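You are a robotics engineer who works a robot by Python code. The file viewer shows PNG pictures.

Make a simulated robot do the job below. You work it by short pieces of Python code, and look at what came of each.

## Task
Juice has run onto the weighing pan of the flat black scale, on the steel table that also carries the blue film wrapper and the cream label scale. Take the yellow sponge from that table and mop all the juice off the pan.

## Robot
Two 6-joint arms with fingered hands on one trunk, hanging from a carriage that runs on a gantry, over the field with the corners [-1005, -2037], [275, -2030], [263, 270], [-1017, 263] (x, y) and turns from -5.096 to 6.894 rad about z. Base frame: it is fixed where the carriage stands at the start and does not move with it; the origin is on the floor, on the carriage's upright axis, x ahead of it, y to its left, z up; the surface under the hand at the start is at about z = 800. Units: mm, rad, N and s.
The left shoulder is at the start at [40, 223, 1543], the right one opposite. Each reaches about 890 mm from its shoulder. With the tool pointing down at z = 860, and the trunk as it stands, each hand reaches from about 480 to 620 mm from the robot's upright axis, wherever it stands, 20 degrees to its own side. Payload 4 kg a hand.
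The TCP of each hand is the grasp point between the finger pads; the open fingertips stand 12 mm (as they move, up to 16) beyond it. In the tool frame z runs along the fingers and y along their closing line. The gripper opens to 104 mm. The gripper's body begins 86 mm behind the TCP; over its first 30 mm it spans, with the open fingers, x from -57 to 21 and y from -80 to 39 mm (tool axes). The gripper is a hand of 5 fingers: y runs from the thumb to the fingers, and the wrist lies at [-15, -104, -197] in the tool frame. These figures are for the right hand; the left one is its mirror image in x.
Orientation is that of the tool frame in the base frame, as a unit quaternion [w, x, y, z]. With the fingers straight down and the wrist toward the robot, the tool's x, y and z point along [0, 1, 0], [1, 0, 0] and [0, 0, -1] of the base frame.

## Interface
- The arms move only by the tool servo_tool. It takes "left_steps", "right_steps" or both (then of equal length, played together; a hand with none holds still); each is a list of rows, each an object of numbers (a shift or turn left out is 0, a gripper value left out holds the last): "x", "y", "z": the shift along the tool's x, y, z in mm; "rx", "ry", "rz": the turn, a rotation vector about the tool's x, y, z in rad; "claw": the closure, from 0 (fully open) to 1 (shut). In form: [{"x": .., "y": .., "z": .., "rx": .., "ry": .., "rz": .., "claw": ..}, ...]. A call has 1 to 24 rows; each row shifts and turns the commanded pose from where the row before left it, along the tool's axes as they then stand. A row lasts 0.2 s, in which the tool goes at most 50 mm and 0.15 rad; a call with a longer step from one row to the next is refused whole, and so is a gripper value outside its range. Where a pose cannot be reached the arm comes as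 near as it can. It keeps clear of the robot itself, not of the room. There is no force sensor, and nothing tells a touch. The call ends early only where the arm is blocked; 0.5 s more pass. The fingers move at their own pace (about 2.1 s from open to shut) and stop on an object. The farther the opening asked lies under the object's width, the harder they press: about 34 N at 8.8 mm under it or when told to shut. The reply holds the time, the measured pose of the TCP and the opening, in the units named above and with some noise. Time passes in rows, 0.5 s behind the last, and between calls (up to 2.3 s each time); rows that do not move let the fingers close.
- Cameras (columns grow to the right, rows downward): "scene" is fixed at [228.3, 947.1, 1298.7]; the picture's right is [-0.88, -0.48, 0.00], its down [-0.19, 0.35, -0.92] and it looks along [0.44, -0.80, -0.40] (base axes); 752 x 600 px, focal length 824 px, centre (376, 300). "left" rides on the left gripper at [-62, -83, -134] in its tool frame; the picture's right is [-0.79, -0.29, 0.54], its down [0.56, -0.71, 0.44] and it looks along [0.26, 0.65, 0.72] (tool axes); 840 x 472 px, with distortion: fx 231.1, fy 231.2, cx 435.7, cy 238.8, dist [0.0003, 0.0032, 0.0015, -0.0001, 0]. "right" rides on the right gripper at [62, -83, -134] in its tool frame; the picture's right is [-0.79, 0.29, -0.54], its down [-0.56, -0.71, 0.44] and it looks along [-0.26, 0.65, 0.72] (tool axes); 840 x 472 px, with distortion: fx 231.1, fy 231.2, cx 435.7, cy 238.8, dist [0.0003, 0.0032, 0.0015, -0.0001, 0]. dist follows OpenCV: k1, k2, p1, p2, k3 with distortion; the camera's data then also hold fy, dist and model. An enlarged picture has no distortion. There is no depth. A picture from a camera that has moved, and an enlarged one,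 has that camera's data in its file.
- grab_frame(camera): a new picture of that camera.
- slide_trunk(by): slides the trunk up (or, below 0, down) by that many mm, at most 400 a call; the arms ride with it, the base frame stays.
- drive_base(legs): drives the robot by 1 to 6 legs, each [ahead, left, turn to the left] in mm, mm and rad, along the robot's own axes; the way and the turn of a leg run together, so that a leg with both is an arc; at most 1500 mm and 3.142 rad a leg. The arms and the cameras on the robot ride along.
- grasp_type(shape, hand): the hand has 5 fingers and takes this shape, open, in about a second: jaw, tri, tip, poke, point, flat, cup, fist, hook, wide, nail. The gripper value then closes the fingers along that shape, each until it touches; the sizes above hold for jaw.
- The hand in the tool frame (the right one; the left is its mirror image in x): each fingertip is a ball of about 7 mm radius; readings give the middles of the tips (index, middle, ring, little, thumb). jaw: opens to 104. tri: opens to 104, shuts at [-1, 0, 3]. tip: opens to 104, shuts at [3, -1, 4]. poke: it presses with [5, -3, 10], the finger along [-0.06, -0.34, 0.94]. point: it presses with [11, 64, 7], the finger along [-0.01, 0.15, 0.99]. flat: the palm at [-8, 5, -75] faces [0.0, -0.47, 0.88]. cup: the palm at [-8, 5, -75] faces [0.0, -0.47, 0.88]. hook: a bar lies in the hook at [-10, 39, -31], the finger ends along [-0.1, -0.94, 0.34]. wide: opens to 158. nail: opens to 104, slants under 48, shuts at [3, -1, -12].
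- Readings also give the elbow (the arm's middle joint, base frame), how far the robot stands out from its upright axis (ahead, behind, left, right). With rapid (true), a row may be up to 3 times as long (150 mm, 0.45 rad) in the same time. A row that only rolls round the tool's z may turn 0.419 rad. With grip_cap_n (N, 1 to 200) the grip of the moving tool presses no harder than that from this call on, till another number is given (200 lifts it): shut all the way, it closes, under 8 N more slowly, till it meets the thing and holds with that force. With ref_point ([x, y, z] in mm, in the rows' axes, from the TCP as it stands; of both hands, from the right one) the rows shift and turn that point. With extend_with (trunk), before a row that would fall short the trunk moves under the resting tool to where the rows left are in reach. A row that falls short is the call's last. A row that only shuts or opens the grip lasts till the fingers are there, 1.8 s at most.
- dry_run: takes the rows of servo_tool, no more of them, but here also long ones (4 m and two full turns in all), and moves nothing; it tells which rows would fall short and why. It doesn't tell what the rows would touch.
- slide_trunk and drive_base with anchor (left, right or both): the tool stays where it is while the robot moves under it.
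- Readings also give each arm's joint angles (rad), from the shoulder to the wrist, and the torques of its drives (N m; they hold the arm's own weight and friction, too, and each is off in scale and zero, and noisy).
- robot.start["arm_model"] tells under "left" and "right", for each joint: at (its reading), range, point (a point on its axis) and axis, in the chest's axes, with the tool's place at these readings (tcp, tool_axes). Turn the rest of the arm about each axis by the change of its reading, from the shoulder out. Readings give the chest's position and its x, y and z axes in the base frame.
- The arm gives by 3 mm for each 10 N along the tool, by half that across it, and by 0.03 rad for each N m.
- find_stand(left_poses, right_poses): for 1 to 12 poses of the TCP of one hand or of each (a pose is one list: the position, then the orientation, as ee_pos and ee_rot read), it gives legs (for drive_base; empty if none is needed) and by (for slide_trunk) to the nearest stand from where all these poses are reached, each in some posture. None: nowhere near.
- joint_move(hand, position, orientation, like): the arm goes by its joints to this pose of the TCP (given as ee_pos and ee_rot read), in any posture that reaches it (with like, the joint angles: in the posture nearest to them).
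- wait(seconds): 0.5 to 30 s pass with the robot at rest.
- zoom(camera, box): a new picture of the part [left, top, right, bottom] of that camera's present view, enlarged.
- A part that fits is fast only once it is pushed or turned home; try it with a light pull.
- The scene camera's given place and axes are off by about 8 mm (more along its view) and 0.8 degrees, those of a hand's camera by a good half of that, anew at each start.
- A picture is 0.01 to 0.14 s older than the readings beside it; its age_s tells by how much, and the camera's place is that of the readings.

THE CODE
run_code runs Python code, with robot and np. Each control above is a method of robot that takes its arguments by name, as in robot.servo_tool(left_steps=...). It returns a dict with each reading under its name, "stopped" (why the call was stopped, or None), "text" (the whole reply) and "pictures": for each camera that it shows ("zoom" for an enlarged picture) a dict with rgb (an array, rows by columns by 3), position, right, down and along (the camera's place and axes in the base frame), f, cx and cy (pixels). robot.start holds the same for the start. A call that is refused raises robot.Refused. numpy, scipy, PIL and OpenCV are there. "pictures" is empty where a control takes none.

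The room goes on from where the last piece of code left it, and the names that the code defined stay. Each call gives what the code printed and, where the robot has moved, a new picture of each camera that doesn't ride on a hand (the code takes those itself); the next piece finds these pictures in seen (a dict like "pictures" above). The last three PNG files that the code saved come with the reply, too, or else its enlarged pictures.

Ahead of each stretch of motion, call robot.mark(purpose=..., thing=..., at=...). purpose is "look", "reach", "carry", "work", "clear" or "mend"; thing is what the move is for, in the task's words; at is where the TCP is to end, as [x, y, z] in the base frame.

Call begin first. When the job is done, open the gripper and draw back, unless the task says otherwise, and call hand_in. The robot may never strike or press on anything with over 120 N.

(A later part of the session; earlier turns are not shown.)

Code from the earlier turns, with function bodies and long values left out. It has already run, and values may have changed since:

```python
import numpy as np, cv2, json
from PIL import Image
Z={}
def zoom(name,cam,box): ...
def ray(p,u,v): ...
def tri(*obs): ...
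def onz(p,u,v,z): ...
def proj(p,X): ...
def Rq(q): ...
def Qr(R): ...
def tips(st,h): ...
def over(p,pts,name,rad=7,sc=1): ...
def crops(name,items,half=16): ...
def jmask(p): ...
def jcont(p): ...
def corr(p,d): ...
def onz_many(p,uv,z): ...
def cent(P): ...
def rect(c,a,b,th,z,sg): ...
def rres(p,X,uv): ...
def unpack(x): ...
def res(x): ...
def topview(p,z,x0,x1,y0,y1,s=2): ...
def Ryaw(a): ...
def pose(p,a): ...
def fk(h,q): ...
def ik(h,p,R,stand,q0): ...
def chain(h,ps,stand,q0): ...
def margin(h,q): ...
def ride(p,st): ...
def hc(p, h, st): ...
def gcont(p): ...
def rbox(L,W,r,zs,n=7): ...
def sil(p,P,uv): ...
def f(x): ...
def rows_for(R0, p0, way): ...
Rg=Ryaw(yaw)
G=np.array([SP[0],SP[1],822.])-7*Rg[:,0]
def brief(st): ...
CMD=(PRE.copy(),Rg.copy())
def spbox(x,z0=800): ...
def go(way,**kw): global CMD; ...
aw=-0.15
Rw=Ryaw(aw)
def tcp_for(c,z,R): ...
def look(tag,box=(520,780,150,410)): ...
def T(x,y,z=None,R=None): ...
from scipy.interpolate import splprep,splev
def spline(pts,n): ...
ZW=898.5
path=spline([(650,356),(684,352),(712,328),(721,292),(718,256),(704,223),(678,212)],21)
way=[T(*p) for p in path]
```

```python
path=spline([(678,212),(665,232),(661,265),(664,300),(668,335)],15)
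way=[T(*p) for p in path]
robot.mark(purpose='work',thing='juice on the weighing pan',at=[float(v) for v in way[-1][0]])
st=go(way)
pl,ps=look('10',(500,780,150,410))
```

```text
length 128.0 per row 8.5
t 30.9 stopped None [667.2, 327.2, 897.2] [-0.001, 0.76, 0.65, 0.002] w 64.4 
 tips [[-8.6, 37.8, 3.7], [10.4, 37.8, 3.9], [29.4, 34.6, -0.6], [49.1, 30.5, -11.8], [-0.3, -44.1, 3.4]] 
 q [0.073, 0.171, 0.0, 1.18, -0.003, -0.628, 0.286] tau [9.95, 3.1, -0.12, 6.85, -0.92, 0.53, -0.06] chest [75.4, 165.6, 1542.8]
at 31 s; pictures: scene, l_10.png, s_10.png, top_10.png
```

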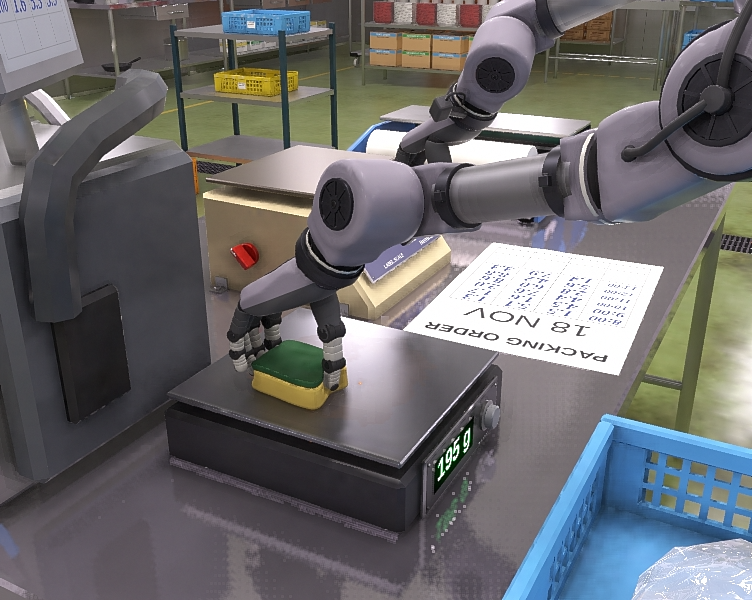

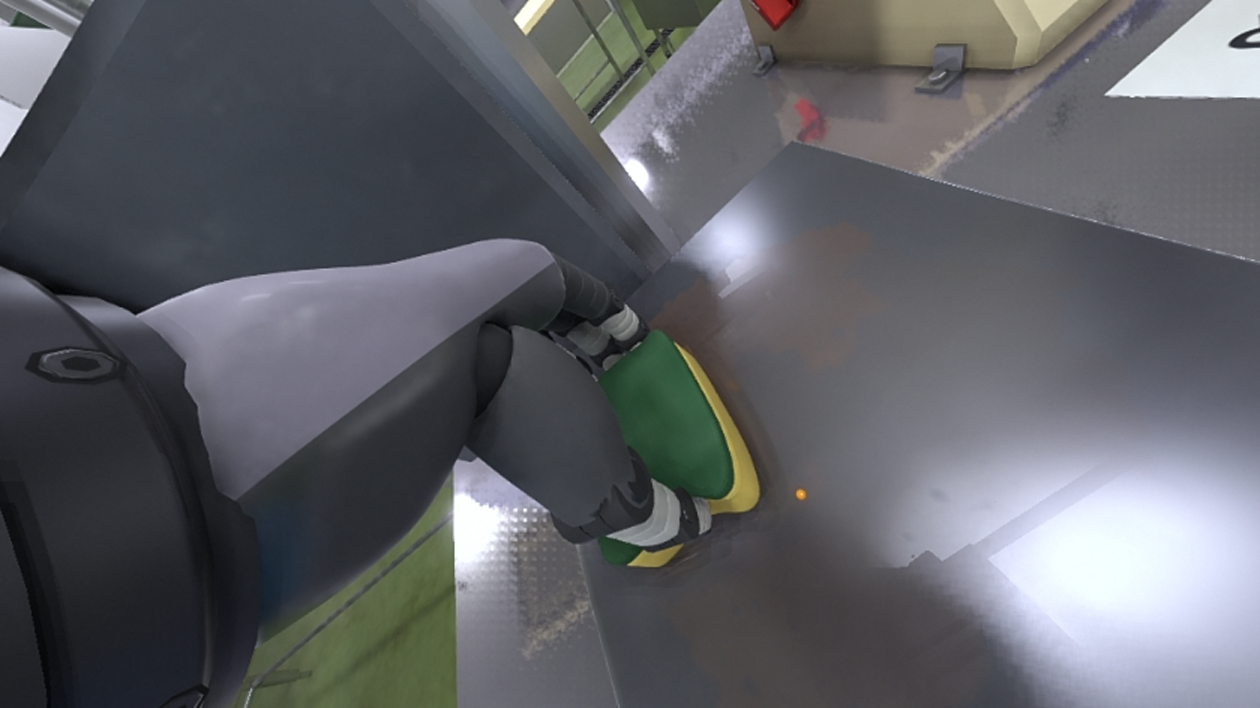

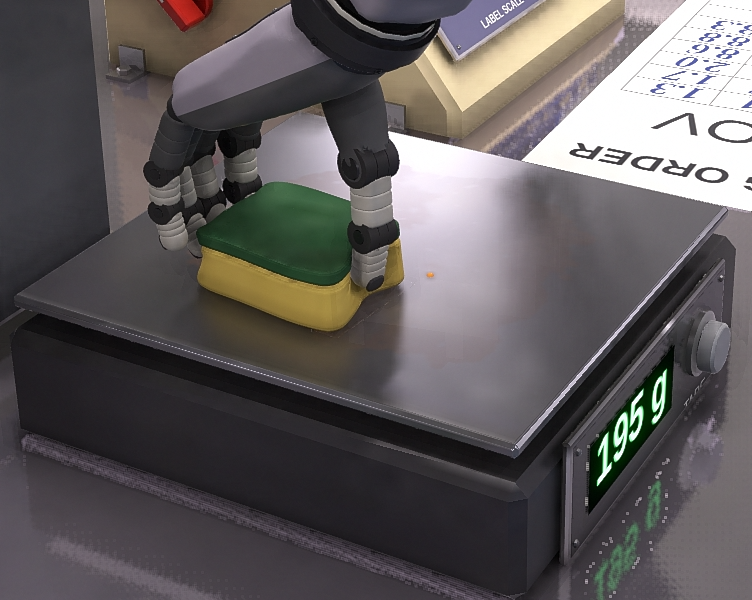

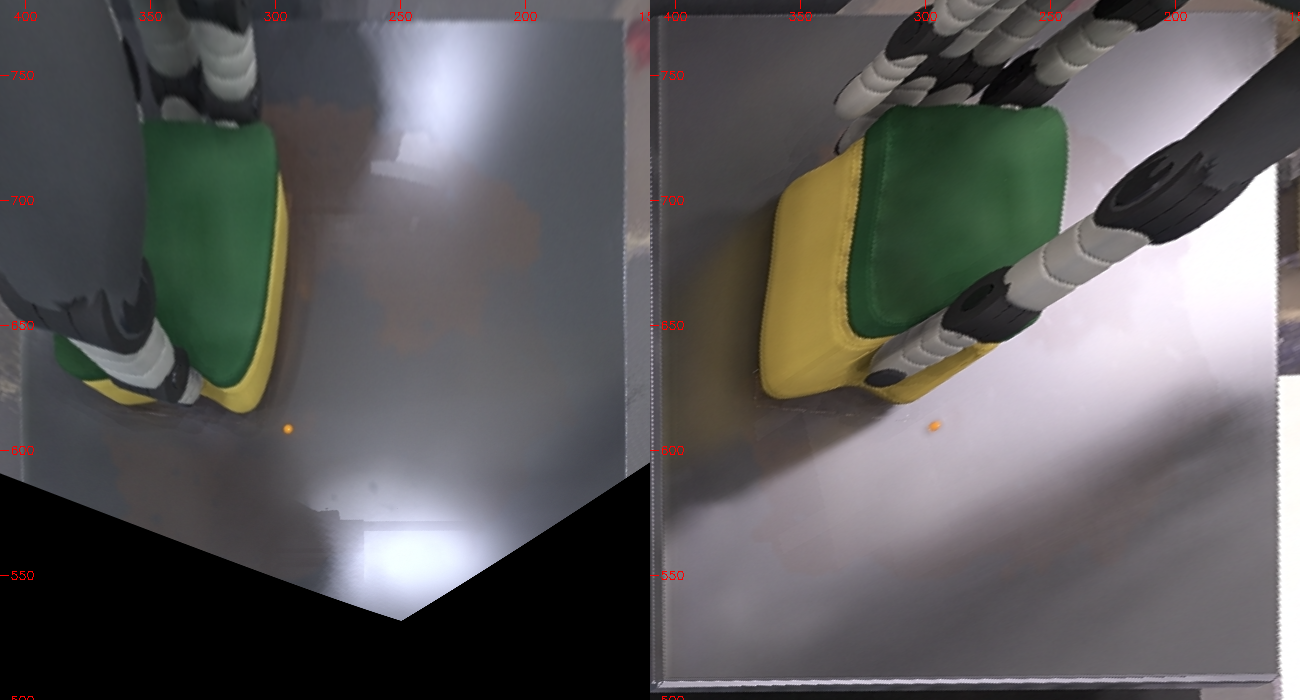

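```python
ZW=900.0
path=spline([(668,335),(655,314),(632,299),(604,295)],10)
way=[T(*p) for p in path]
robot.mark(purpose='work',thing='juice on the weighing pan',at=[float(v) for v in way[-1][0]])
st=go(way)
pl,ps=look('11',(500,780,150,410))
```

```text
length 81.0 per row 8.1
t 33.4 stopped None [602.6, 288.2, 899.1] [-0.001, 0.76, 0.65, 0.002] w 64.4 
 tips [[-8.6, 37.8, 3.7], [10.4, 37.8, 3.9], [29.4, 34.6, -0.6], [49.1, 30.5, -11.8], [-0.3, -44.1, 3.4]] 
 q [-0.082, 0.051, 0.0, 1.37, -0.176, -0.668, 0.367] tau [8.75, 0.77, -0.34, 7.06, -0.68, 0.48, -0.1] chest [75.5, 165.6, 1542.8]
at 33 s; pictures: scene, l_11.png, s_11.png, top_11.png
```

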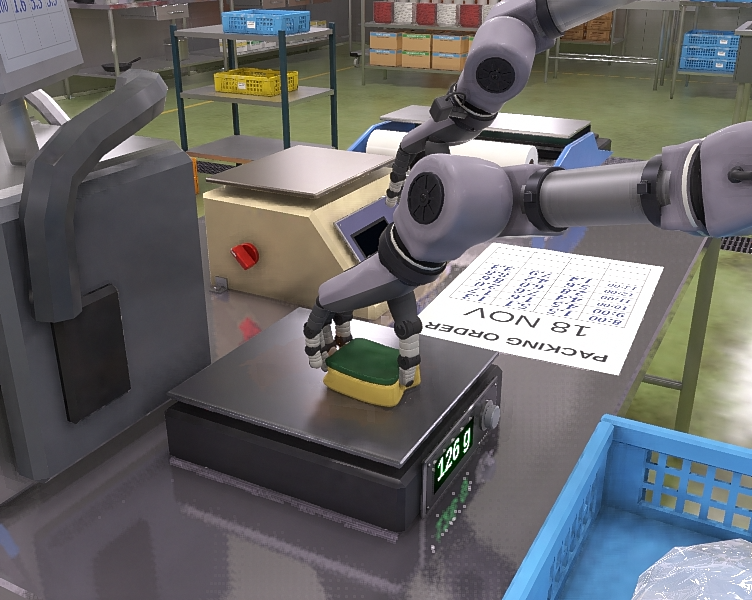

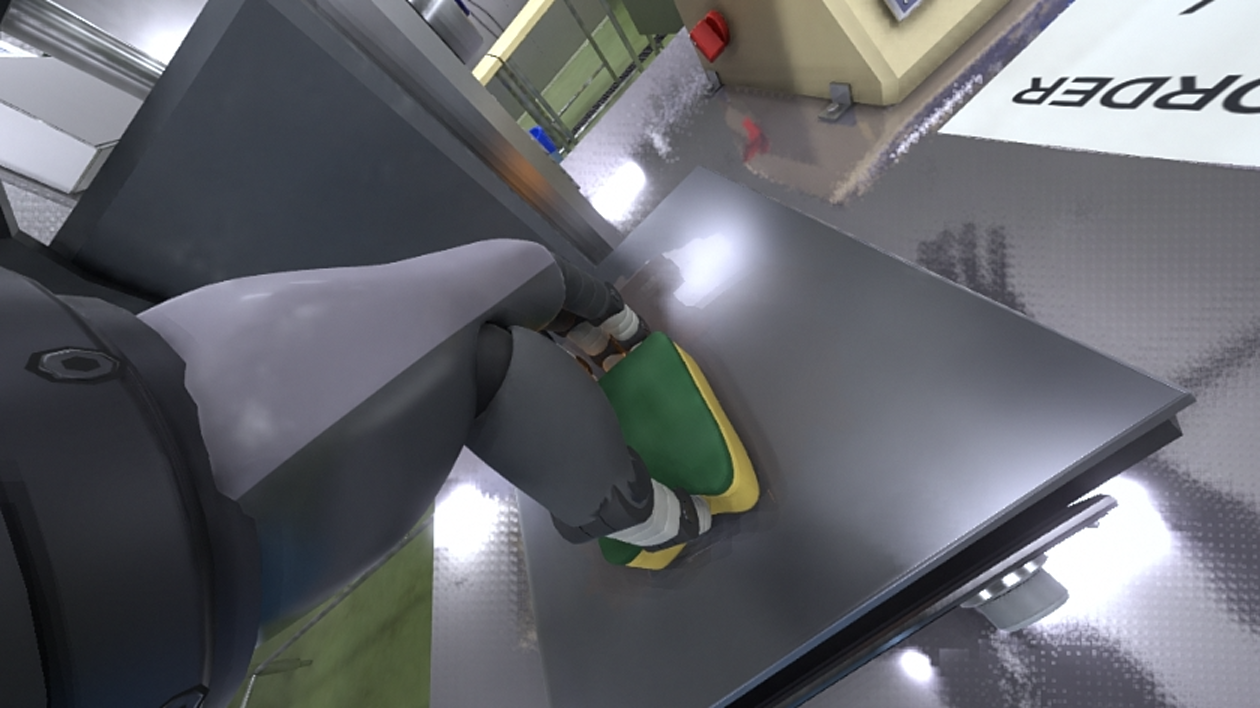

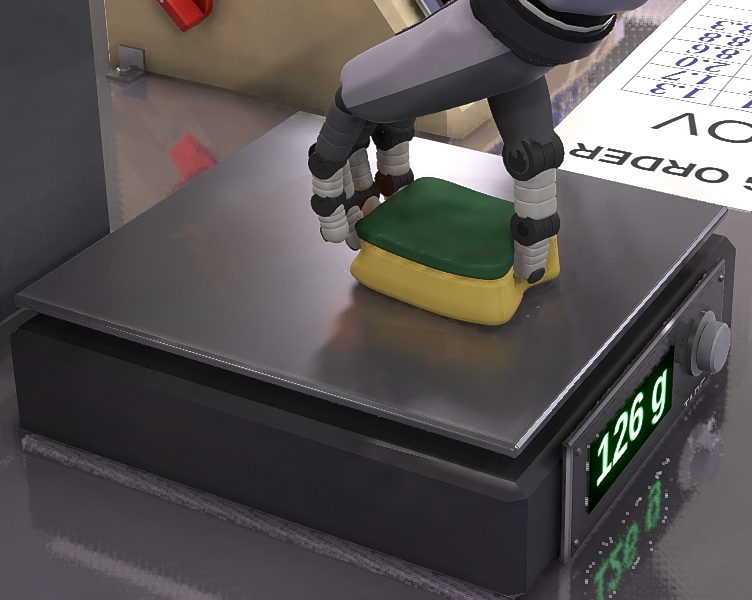

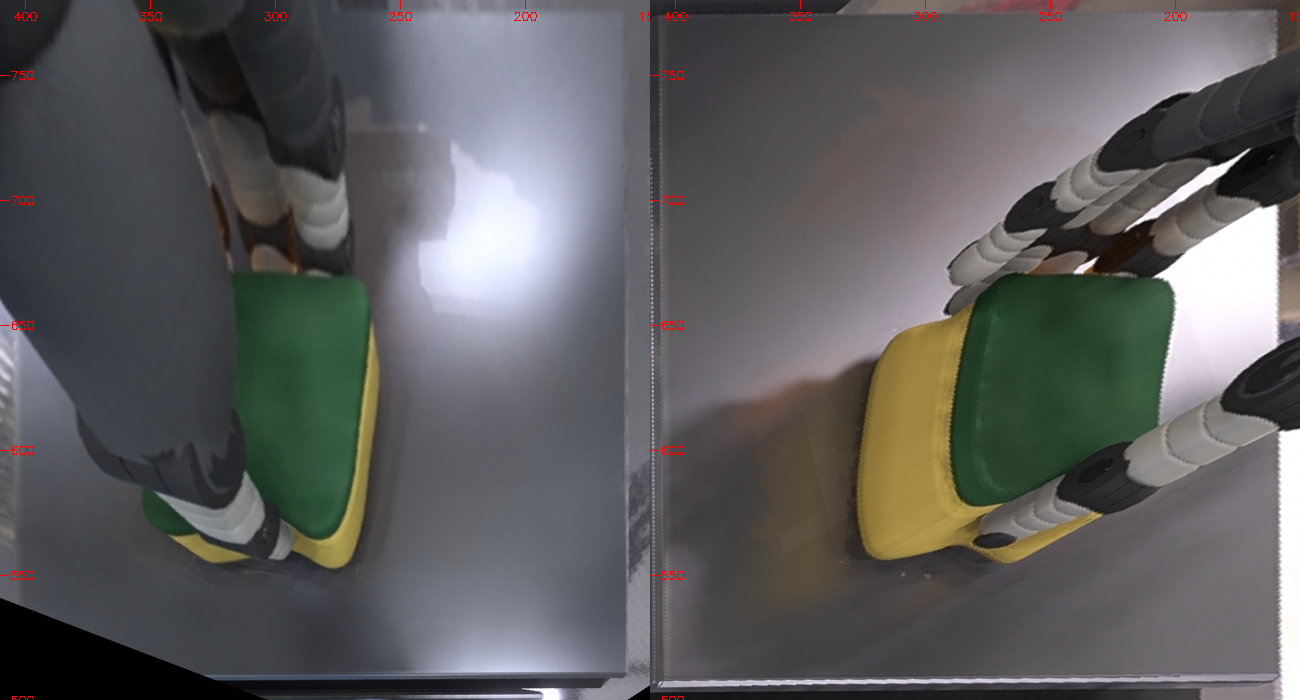

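```python
c=CMD[0].copy();UP=G+[0,0,104]
way=[(c+[0,0,6],Rw,None),(c+[0,3,18],Rw,None),(c+[1,22,32],Ryaw(aw-.015),None),(c+[3,62,37],Ryaw(aw-.05),None),(c+[6,108,37],Ryaw(aw-.09),None),(np.r_[UP[0]-2,UP[1]-36,935],Ryaw(aw-.125),None),(np.r_[UP[0],UP[1]-6,930],Rg,None),(UP+[0,0,-10],Rg,None)]
robot.mark(purpose='carry',thing='yellow sponge',at=[float(v) for v in G])
st=go(way)
pl,ps=look('12',(500,780,150,410))
```

```text
t 35.4 stopped None [615.2, 478.3, 918.5] [0.0, 0.804, 0.594, 0.002] w 63.8 
 tips [[-8.6, 37.8, 3.7], [10.4, 37.8, 3.9], [29.3, 33.2, 0.1], [49.1, 30.5, -11.8], [0.0, -44.1, 2.8]] 
 q [-0.244, 0.539, 0.0, 1.424, 0.536, -0.553, 0.038] tau [6.52, 8.6, -0.08, 5.8, -0.84, 0.75, -0.12] chest [75.3, 165.7, 1542.9]
at 35 s; pictures: scene, l_12.png, s_12.png, top_12.png
```

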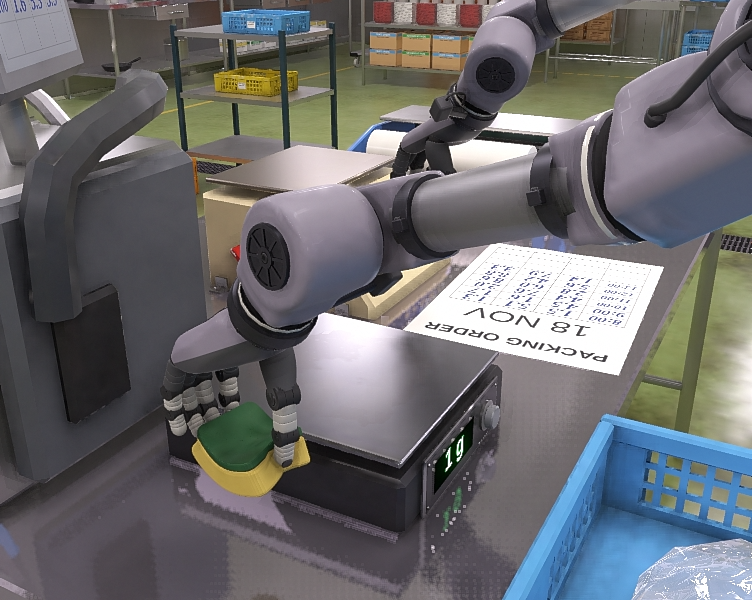

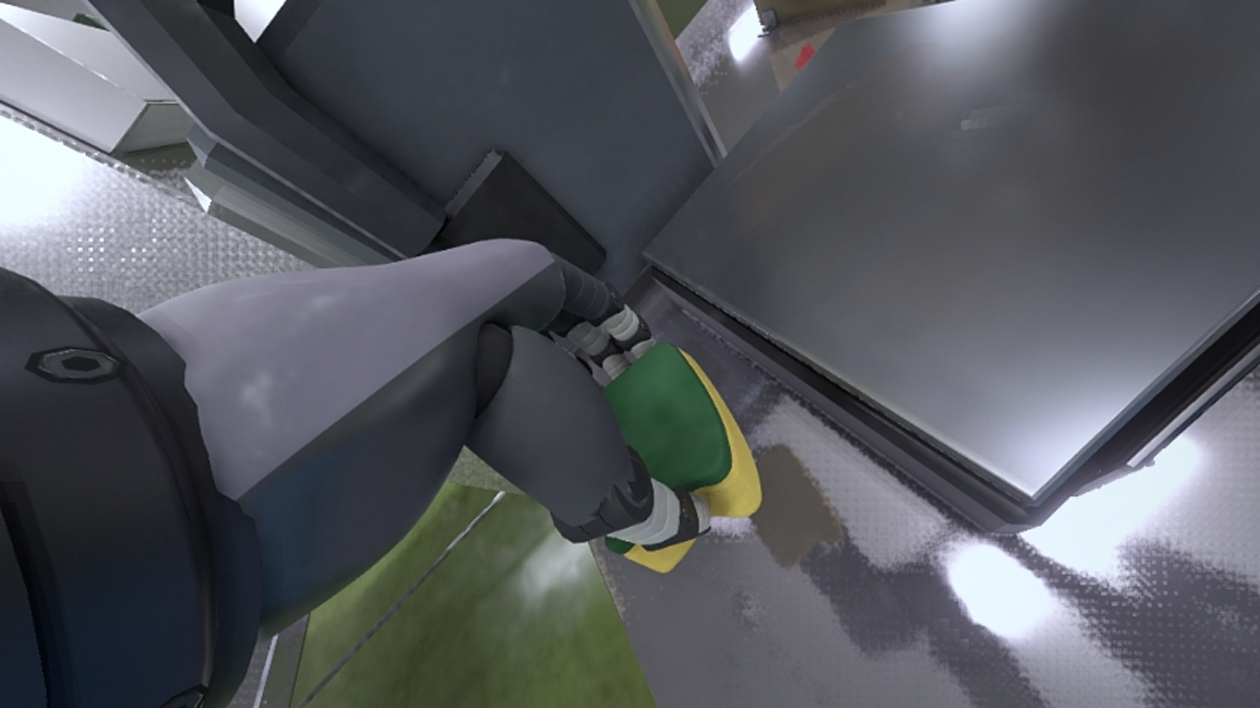

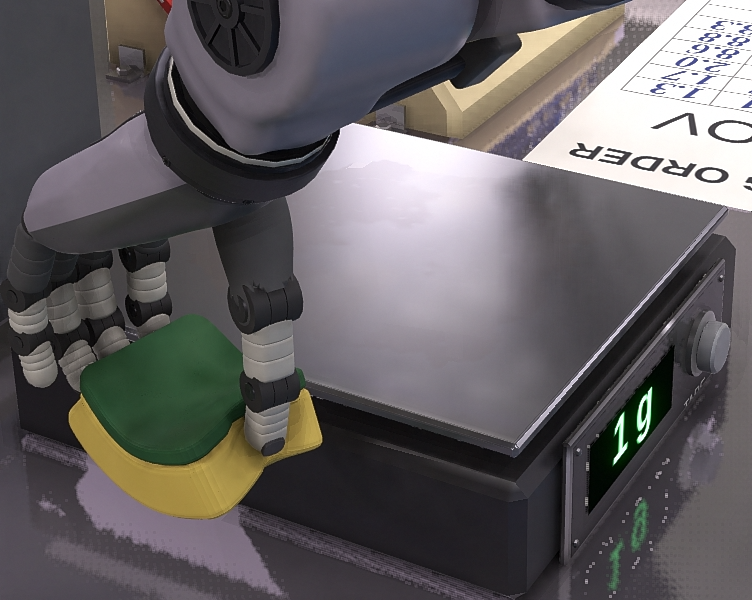

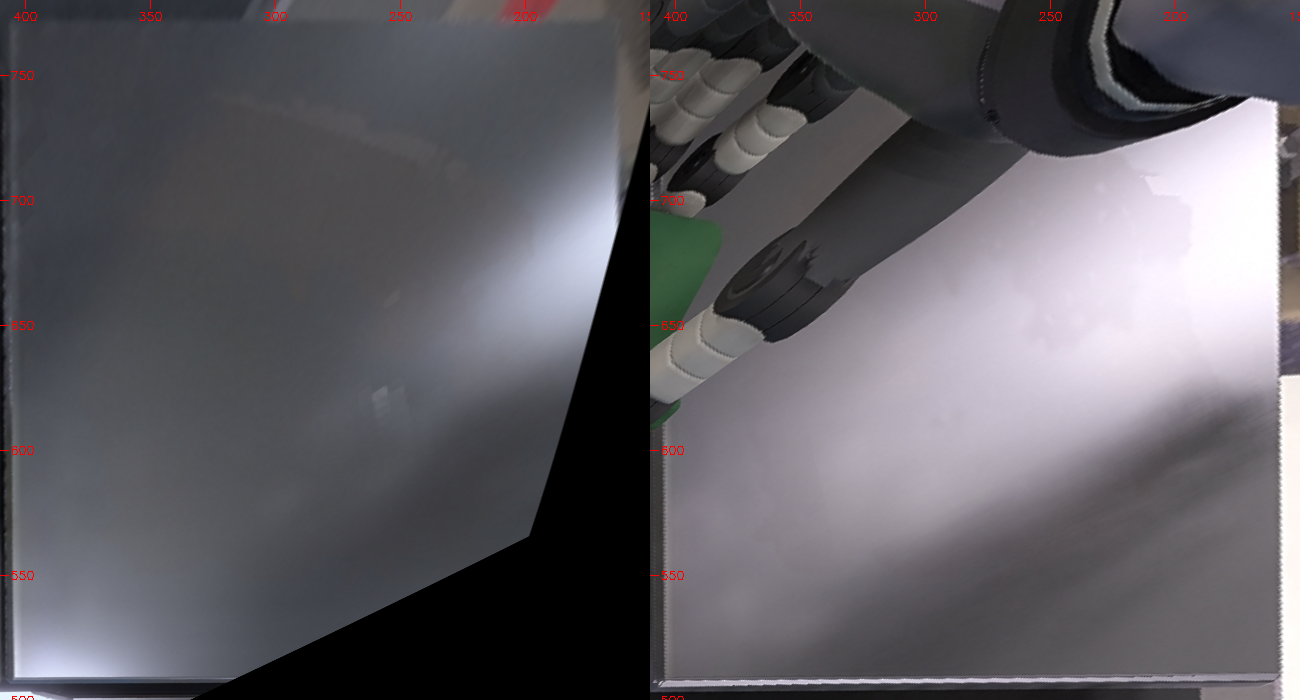

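```python
p=zoom('s13','scene',[290,300,510,500])
p=zoom('l13','left',[430,0,840,230])
r=robot.grab_frame(camera='right');Image.fromarray(r['pictures']['right']['rgb']).save('right13.png')
for k in('s13','l13'):
    hsv=cv2.cvtColor(np.ascontiguousarray(Z[k]['rgb']),cv2.COLOR_RGB2HSV)
    m=((hsv[...,0]>6)&(hsv[...,0]<21)&(hsv[...,1]>110)&(hsv[...,2]>150)).astype(np.uint8)
    n,_,stt,ce=cv2.connectedComponentsWithStats(m);print(k,[(ce[i].round().tolist(),int(stt[i,4])) for i in range(1,n)][:15])
```

```text
s13 (600, 752, 3) {'position': array([ 228.3,  947.1, 1298.7]), 'right': array([-0.876, -0.481,  0.   ]), 'down': array([-0.194,  0.353, -0.915]), 'along': array([ 0.441, -0.802, -0.403]), 'f': 2472.7, 'cx': 304.0, 'cy': 0.0, 'age_s': 0.12}
l13 (475, 840, 3) {'position': array([ 515.7,  442.1, 1053.2]), 'right': array([-0.507, -0.667, -0.545]), 'down': array([-0.51 ,  0.743, -0.434]), 'along': array([ 0.695,  0.058, -0.717]), 'f': 476.6, 'cx': 19.9, 'cy': 492.4, 'age_s': 0.105}
s13 []
l13 []
at 35 s; pictures: s13.png, l13.png, right13.png
```

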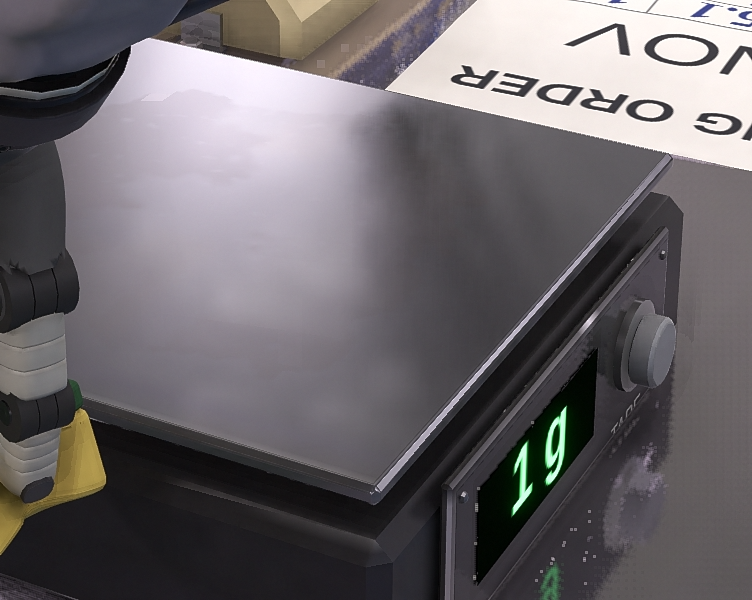

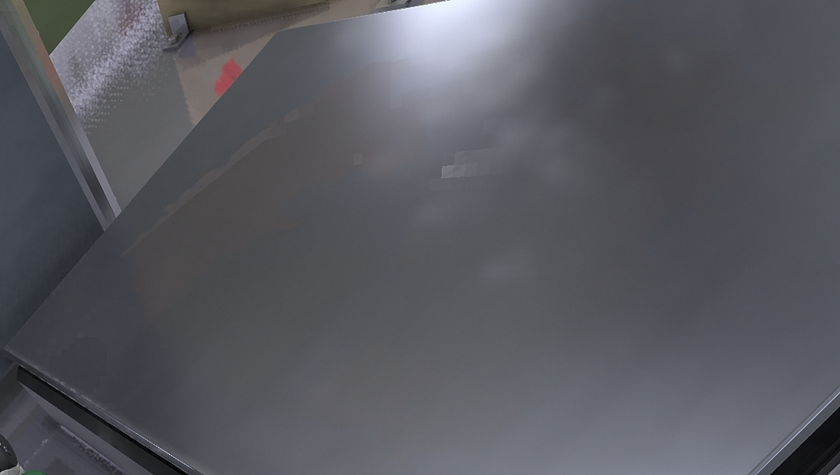

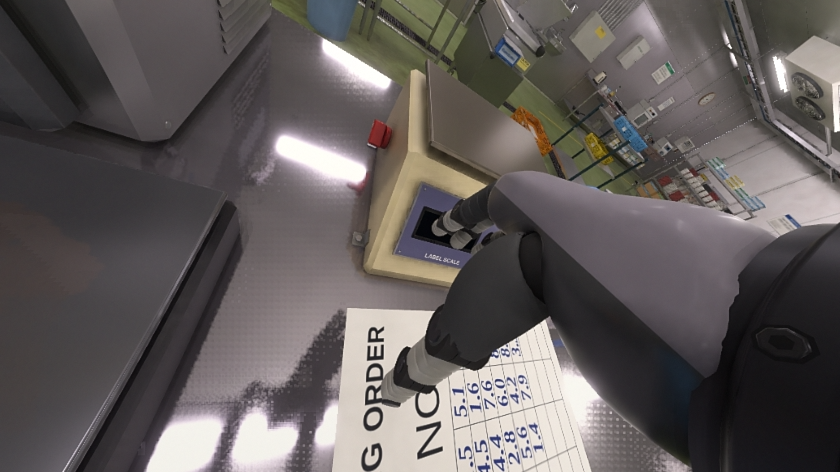

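```python
robot.mark(purpose='carry',thing='yellow sponge',at=[float(v) for v in G])
st=go([(G+[0,0,76],Rg,None),(G+[0,0,44],Rg,None),(G+[0,0,18],Rg,None),(G+[0,0,5],Rg,None),(G+[0,0,0],Rg,None)])
p=zoom('s14','scene',[150,290,520,600])
```

```text
t 36.7 stopped None [614.9, 477.7, 822.0] [0.0, 0.804, 0.594, 0.003] w 63.9 
 tips [[-8.6, 37.8, 3.7], [10.4, 37.8, 3.9], [29.4, 34.3, 0.4], [49.1, 30.5, -11.8], [0.0, -44.1, 2.8]] 
 q [-0.007, 0.417, 0.0, 0.934, 0.824, -0.367, -0.456] tau [7.31, 7.9, -0.33, 4.96, -0.61, 0.51, -0.05] chest [75.4, 165.5, 1542.9]
s14 (600, 752, 3) {'position': array([ 228.3,  947.1, 1298.7]), 'right': array([-0.876, -0.481,  0.   ]), 'down': array([-0.194,  0.353, -0.915]), 'along': array([ 0.441, -0.802, -0.403]), 'f': 1595.3, 'cx': 455.4, 'cy': 19.4, 'age_s': 0.104}
at 37 s; pictures: scene, s14.png
```

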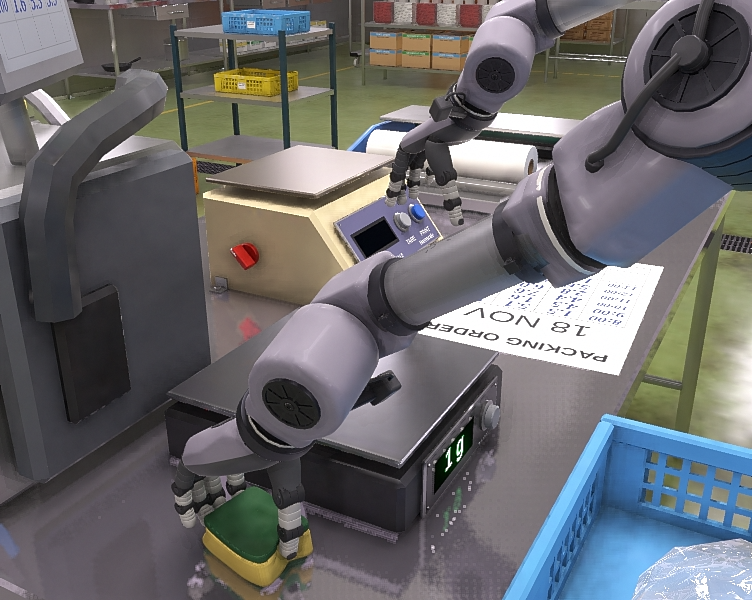

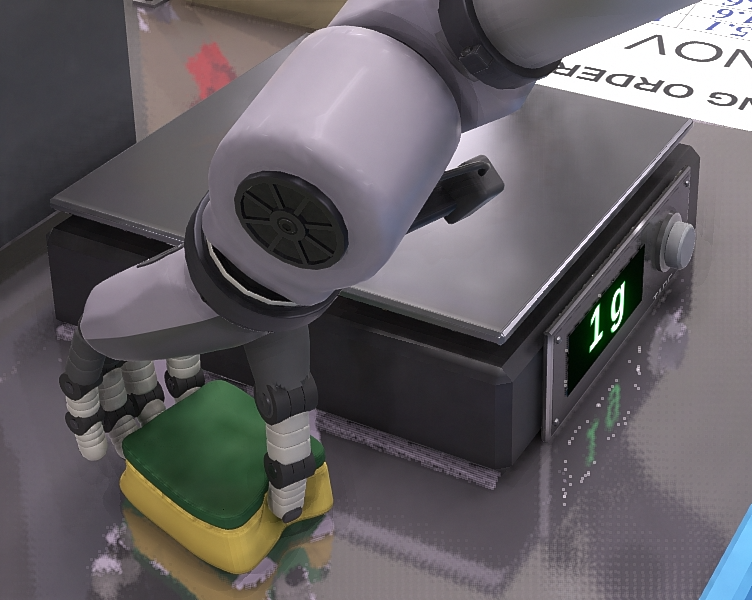

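```python
st=robot.wait(seconds=4);brief(st)
p=zoom('s15','scene',[380,340,520,540])
p=zoom('l15','left',[430,0,840,230])
p=zoom('r15','right',[0,100,330,472])
```

```text
t 40.7 stopped None [614.4, 477.8, 823.1] [0.0, 0.804, 0.595, 0.002] w 63.9 
 tips [[-8.6, 37.8, 3.7], [10.4, 37.8, 3.9], [29.4, 34.3, 0.4], [49.1, 30.5, -11.8], [0.0, -44.1, 2.8]] 
 q [-0.003, 0.417, 0.0, 0.927, 0.826, -0.367, -0.459] tau [7.67, 8.43, -0.22, 4.95, -0.53, 0.53, -0.08] chest [75.4, 165.6, 1542.8]
s15 (600, 752, 3) {'position': array([ 228.3,  947.1, 1298.7]), 'right': array([-0.876, -0.481,  0.   ]), 'down': array([-0.194,  0.353, -0.915]), 'along': array([ 0.441, -0.802, -0.403]), 'f': 2472.7, 'cx': 154.0, 'cy': -120.0, 'age_s': 0.107}
l15 (475, 840, 3) {'position': array([516.6, 441.1, 956.4]), 'right': array([-0.507, -0.668, -0.545]), 'down': array([-0.512,  0.742, -0.433]), 'along': array([ 0.694,  0.06 , -0.718]), 'f': 476.6, 'cx': 19.9, 'cy': 492.4, 'age_s': 0.125}
r15 (475, 840, 3) {'position': array([ 622.1,   94.8, 1115.6]), 'right': array([-0.04 , -0.839,  0.543]), 'down': array([-0.867, -0.241, -0.436]), 'along': array([ 0.497, -0.488, -0.718]), 'f': 296.6, 'cx': 545.0, 'cy': 178.2, 'age_s': 0.119}
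at 41 s; pictures: scene, s15.png, l15.png, r15.png
```

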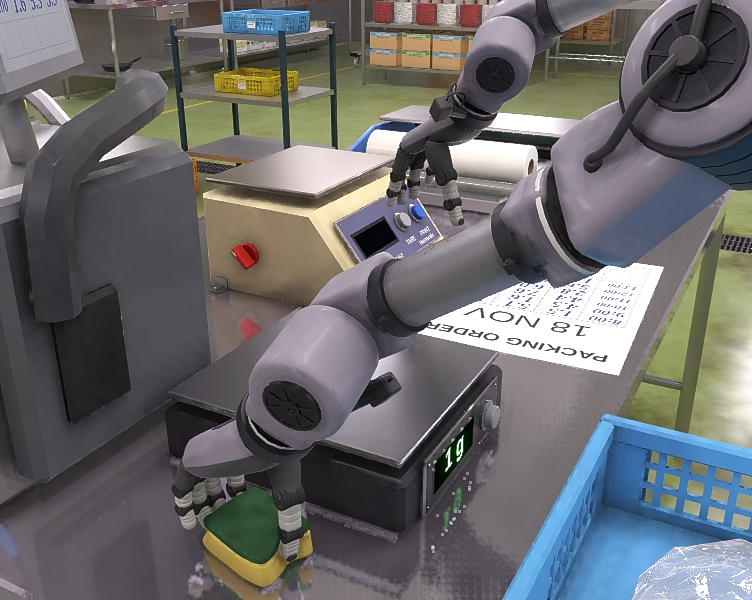

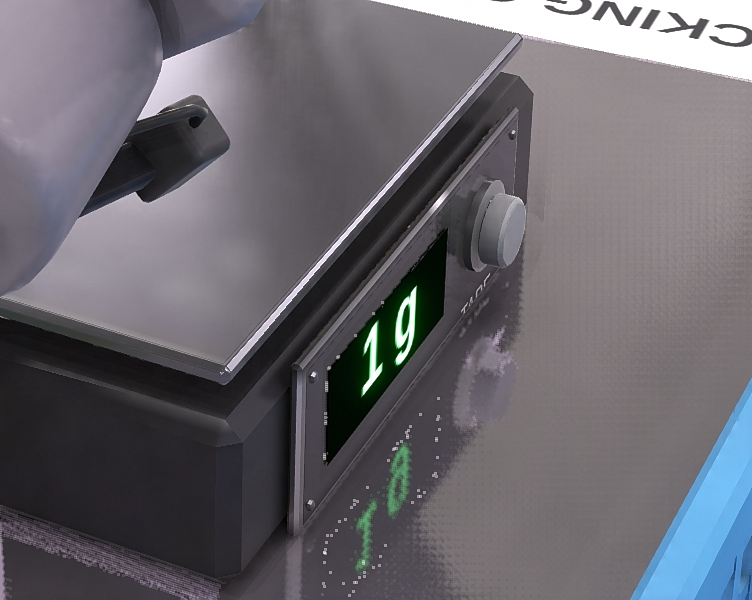

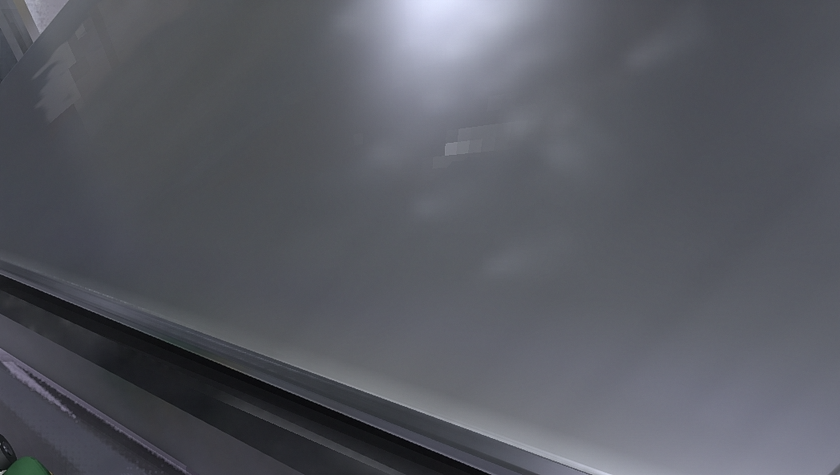

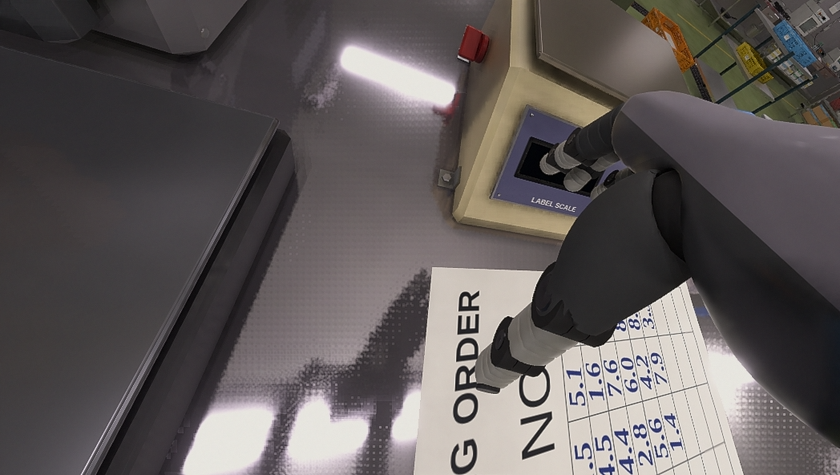

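```python
END=np.array([575.,495.,1010.])
robot.mark(purpose='clear',thing='yellow sponge',at=[float(v) for v in END])
st=go([(G,Rg,0.0),(G+[0,0,8],Rg,0.0),(G+[0,0,30],Rg,0.0),(G+[-4,2,72],Rg,0.0),(G+[-15,7,118],Rg,0.0),(G+[-30,14,162],Rg,0.0),(END,Rg,0.0)])
pl,ps=look('16',(500,790,140,420))
```

```text
t 43.4 stopped None [574.6, 494.9, 1010.6] [0.0, 0.804, 0.595, 0.002] w 102.8 
 tips [[-9.9, 58.6, 3.5], [10.0, 58.4, 4.6], [30.6, 59.2, 0.5], [55.2, 53.1, -18.1], [-0.1, -60.0, 1.8]] 
 q [-0.597, 0.838, 0.0, 1.813, 0.384, -0.548, 0.546] tau [3.11, 10.22, -0.11, 4.87, -0.85, 0.73, -0.12] chest [75.3, 165.4, 1542.8]
at 43 s; pictures: scene, l_16.png, s_16.png, top_16.png
```

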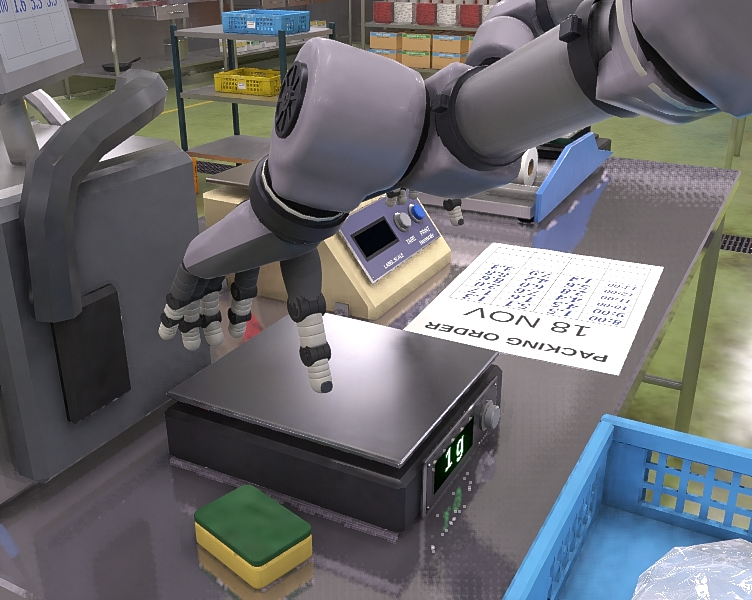

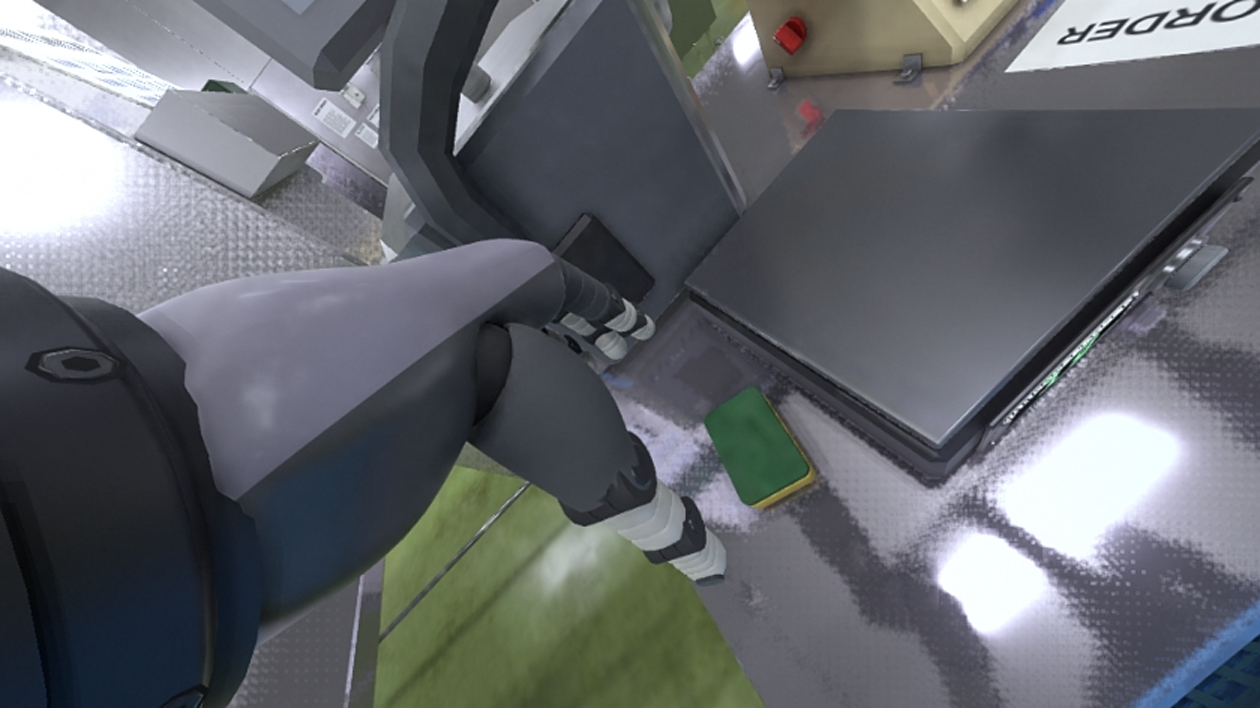

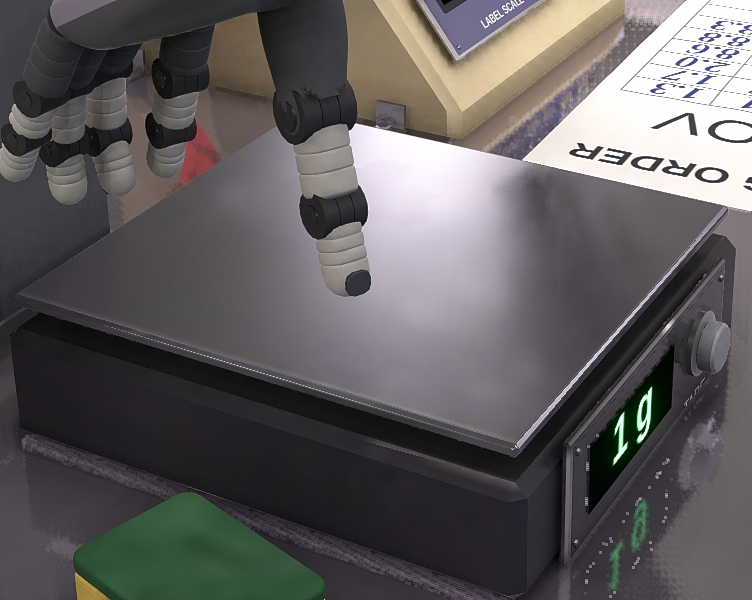

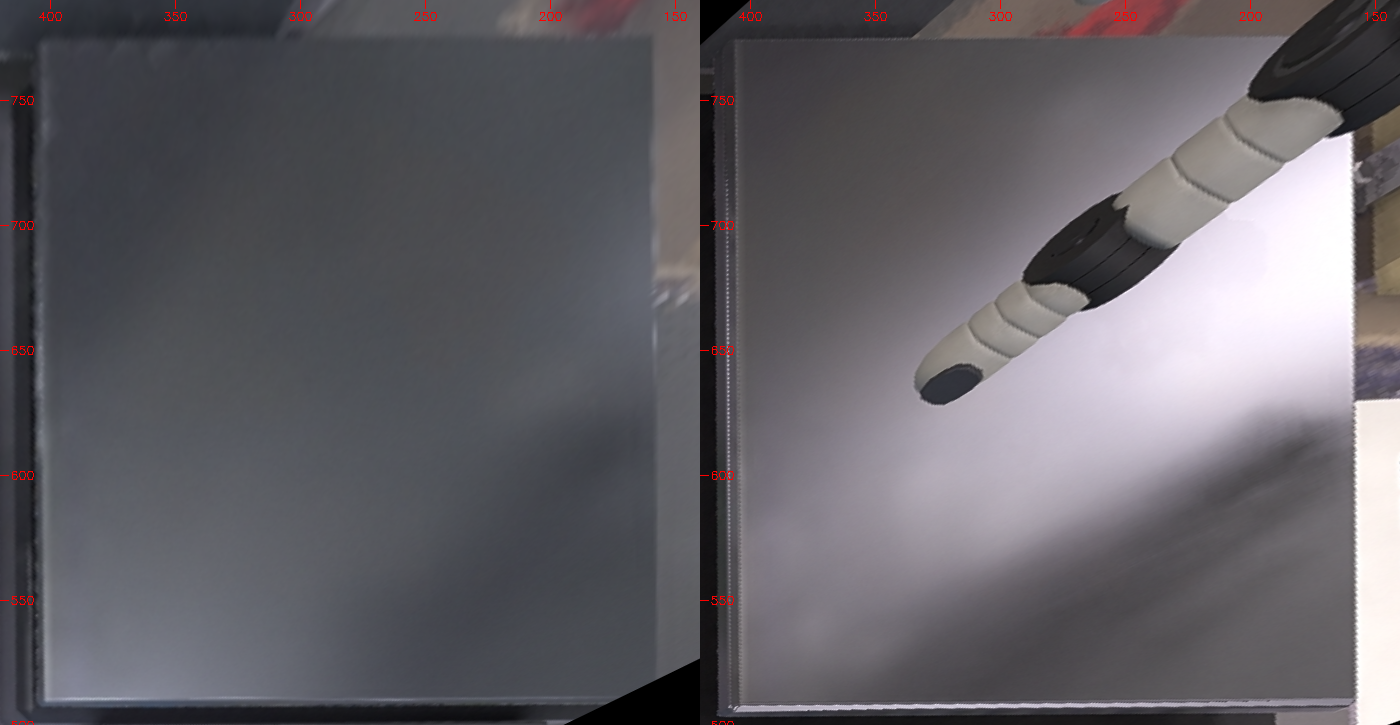

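```python
tiles=[]
for cam,box in [('left',[450,60,650,190]),('left',[640,60,840,190]),('left',[450,170,650,330]),('left',[600,170,820,330]),('scene',[160,300,340,440]),('scene',[330,310,510,480])]:
    p=robot.zoom(camera=cam,box=box)['pictures']['zoom'];im=np.ascontiguousarray(p['rgb'])
    hsv=cv2.cvtColor(im,cv2.COLOR_RGB2HSV)
    m=((hsv[...,0]>6)&(hsv[...,0]<21)&(hsv[...,1]>110)&(hsv[...,2]>130)).astype(np.uint8)
    n,_,stt,ce=cv2.connectedComponentsWithStats(m);print(cam,box,[(ce[i].round().tolist(),int(stt[i,4])) for i in range(1,n)][:10])
    tiles.append(cv2.resize(im,(760,450),interpolation=cv2.INTER_AREA))
Image.fromarray(np.vstack([np.hstack(tiles[i:i+2]) for i in (0,2,4)])).save('scan.png')
```

```text
left [450, 60, 650, 190] []
left [640, 60, 840, 190] []
left [450, 170, 650, 330] []
left [600, 170, 820, 330] []
scene [160, 300, 340, 440] []
scene [330, 310, 510, 480] []
at 43 s; pictures: scan.png
```

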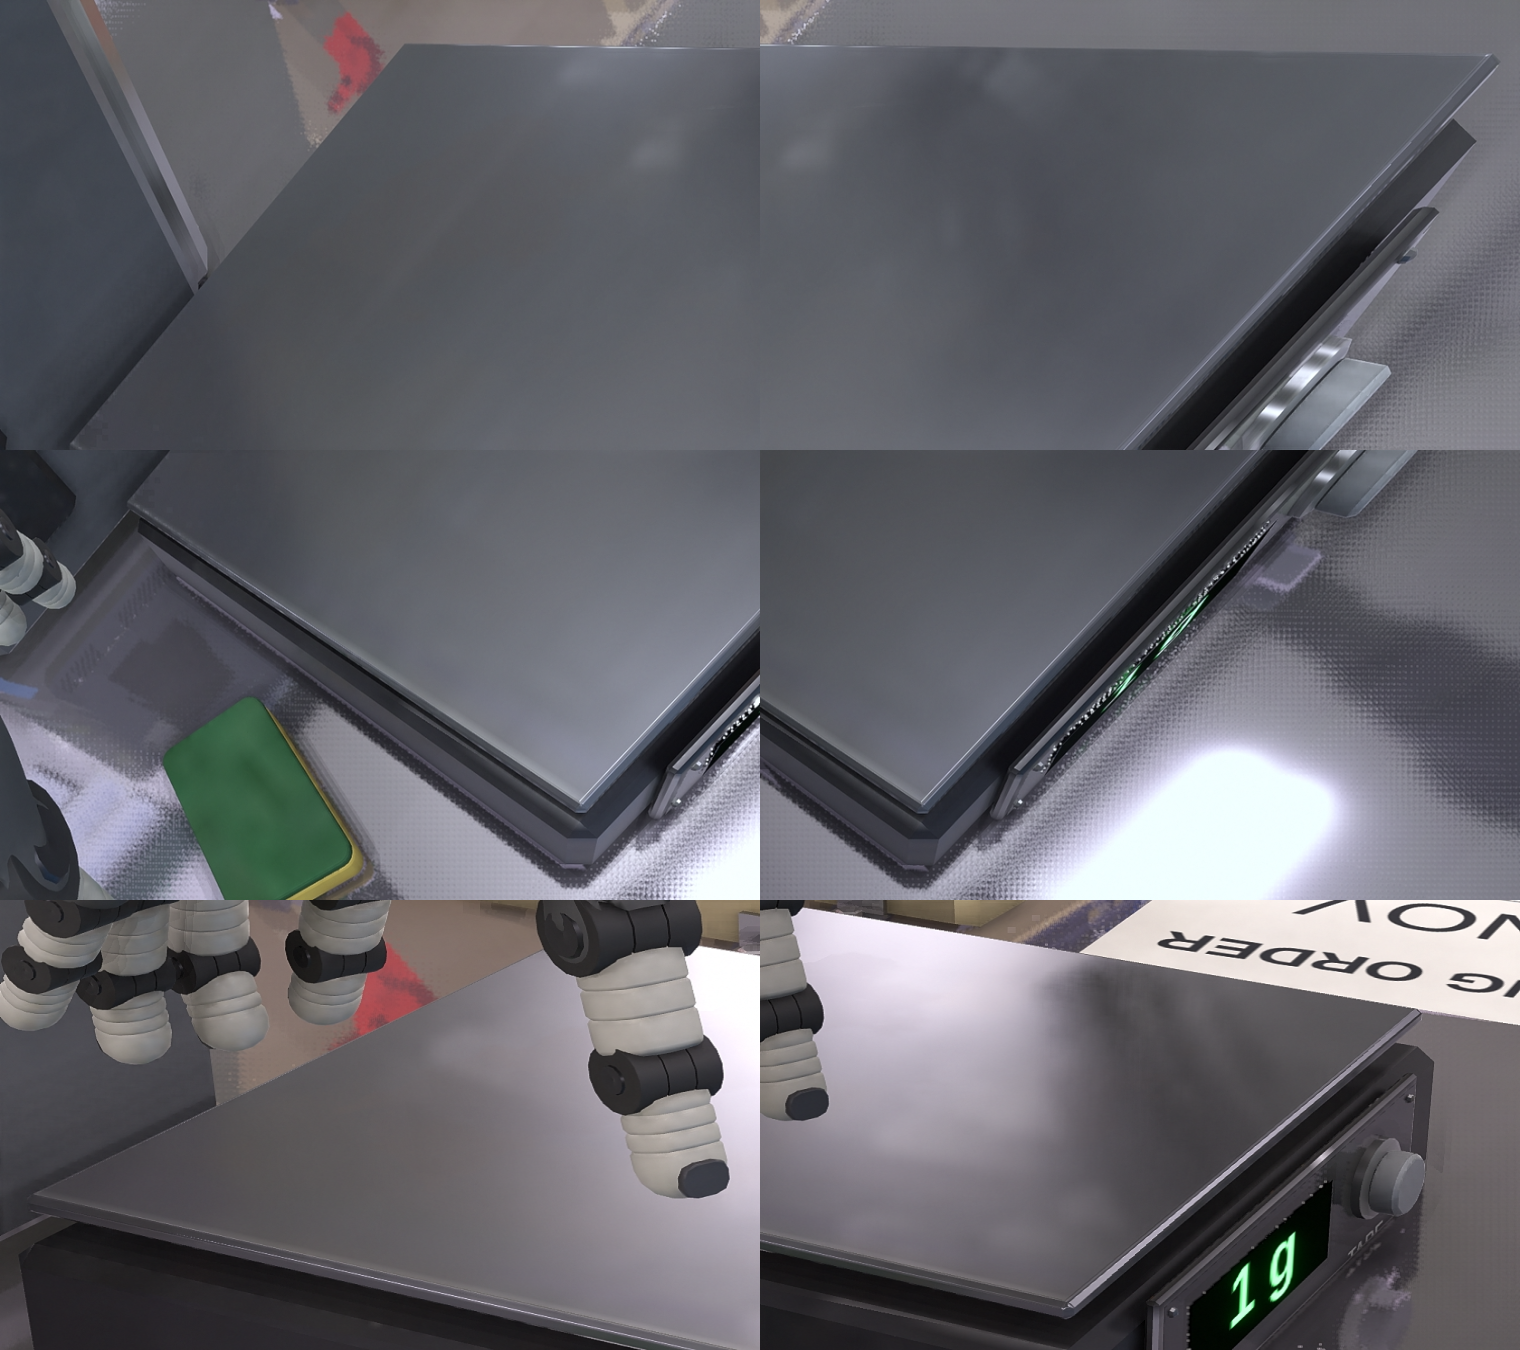

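Request:
hand_in()

```text
Handed in.
```

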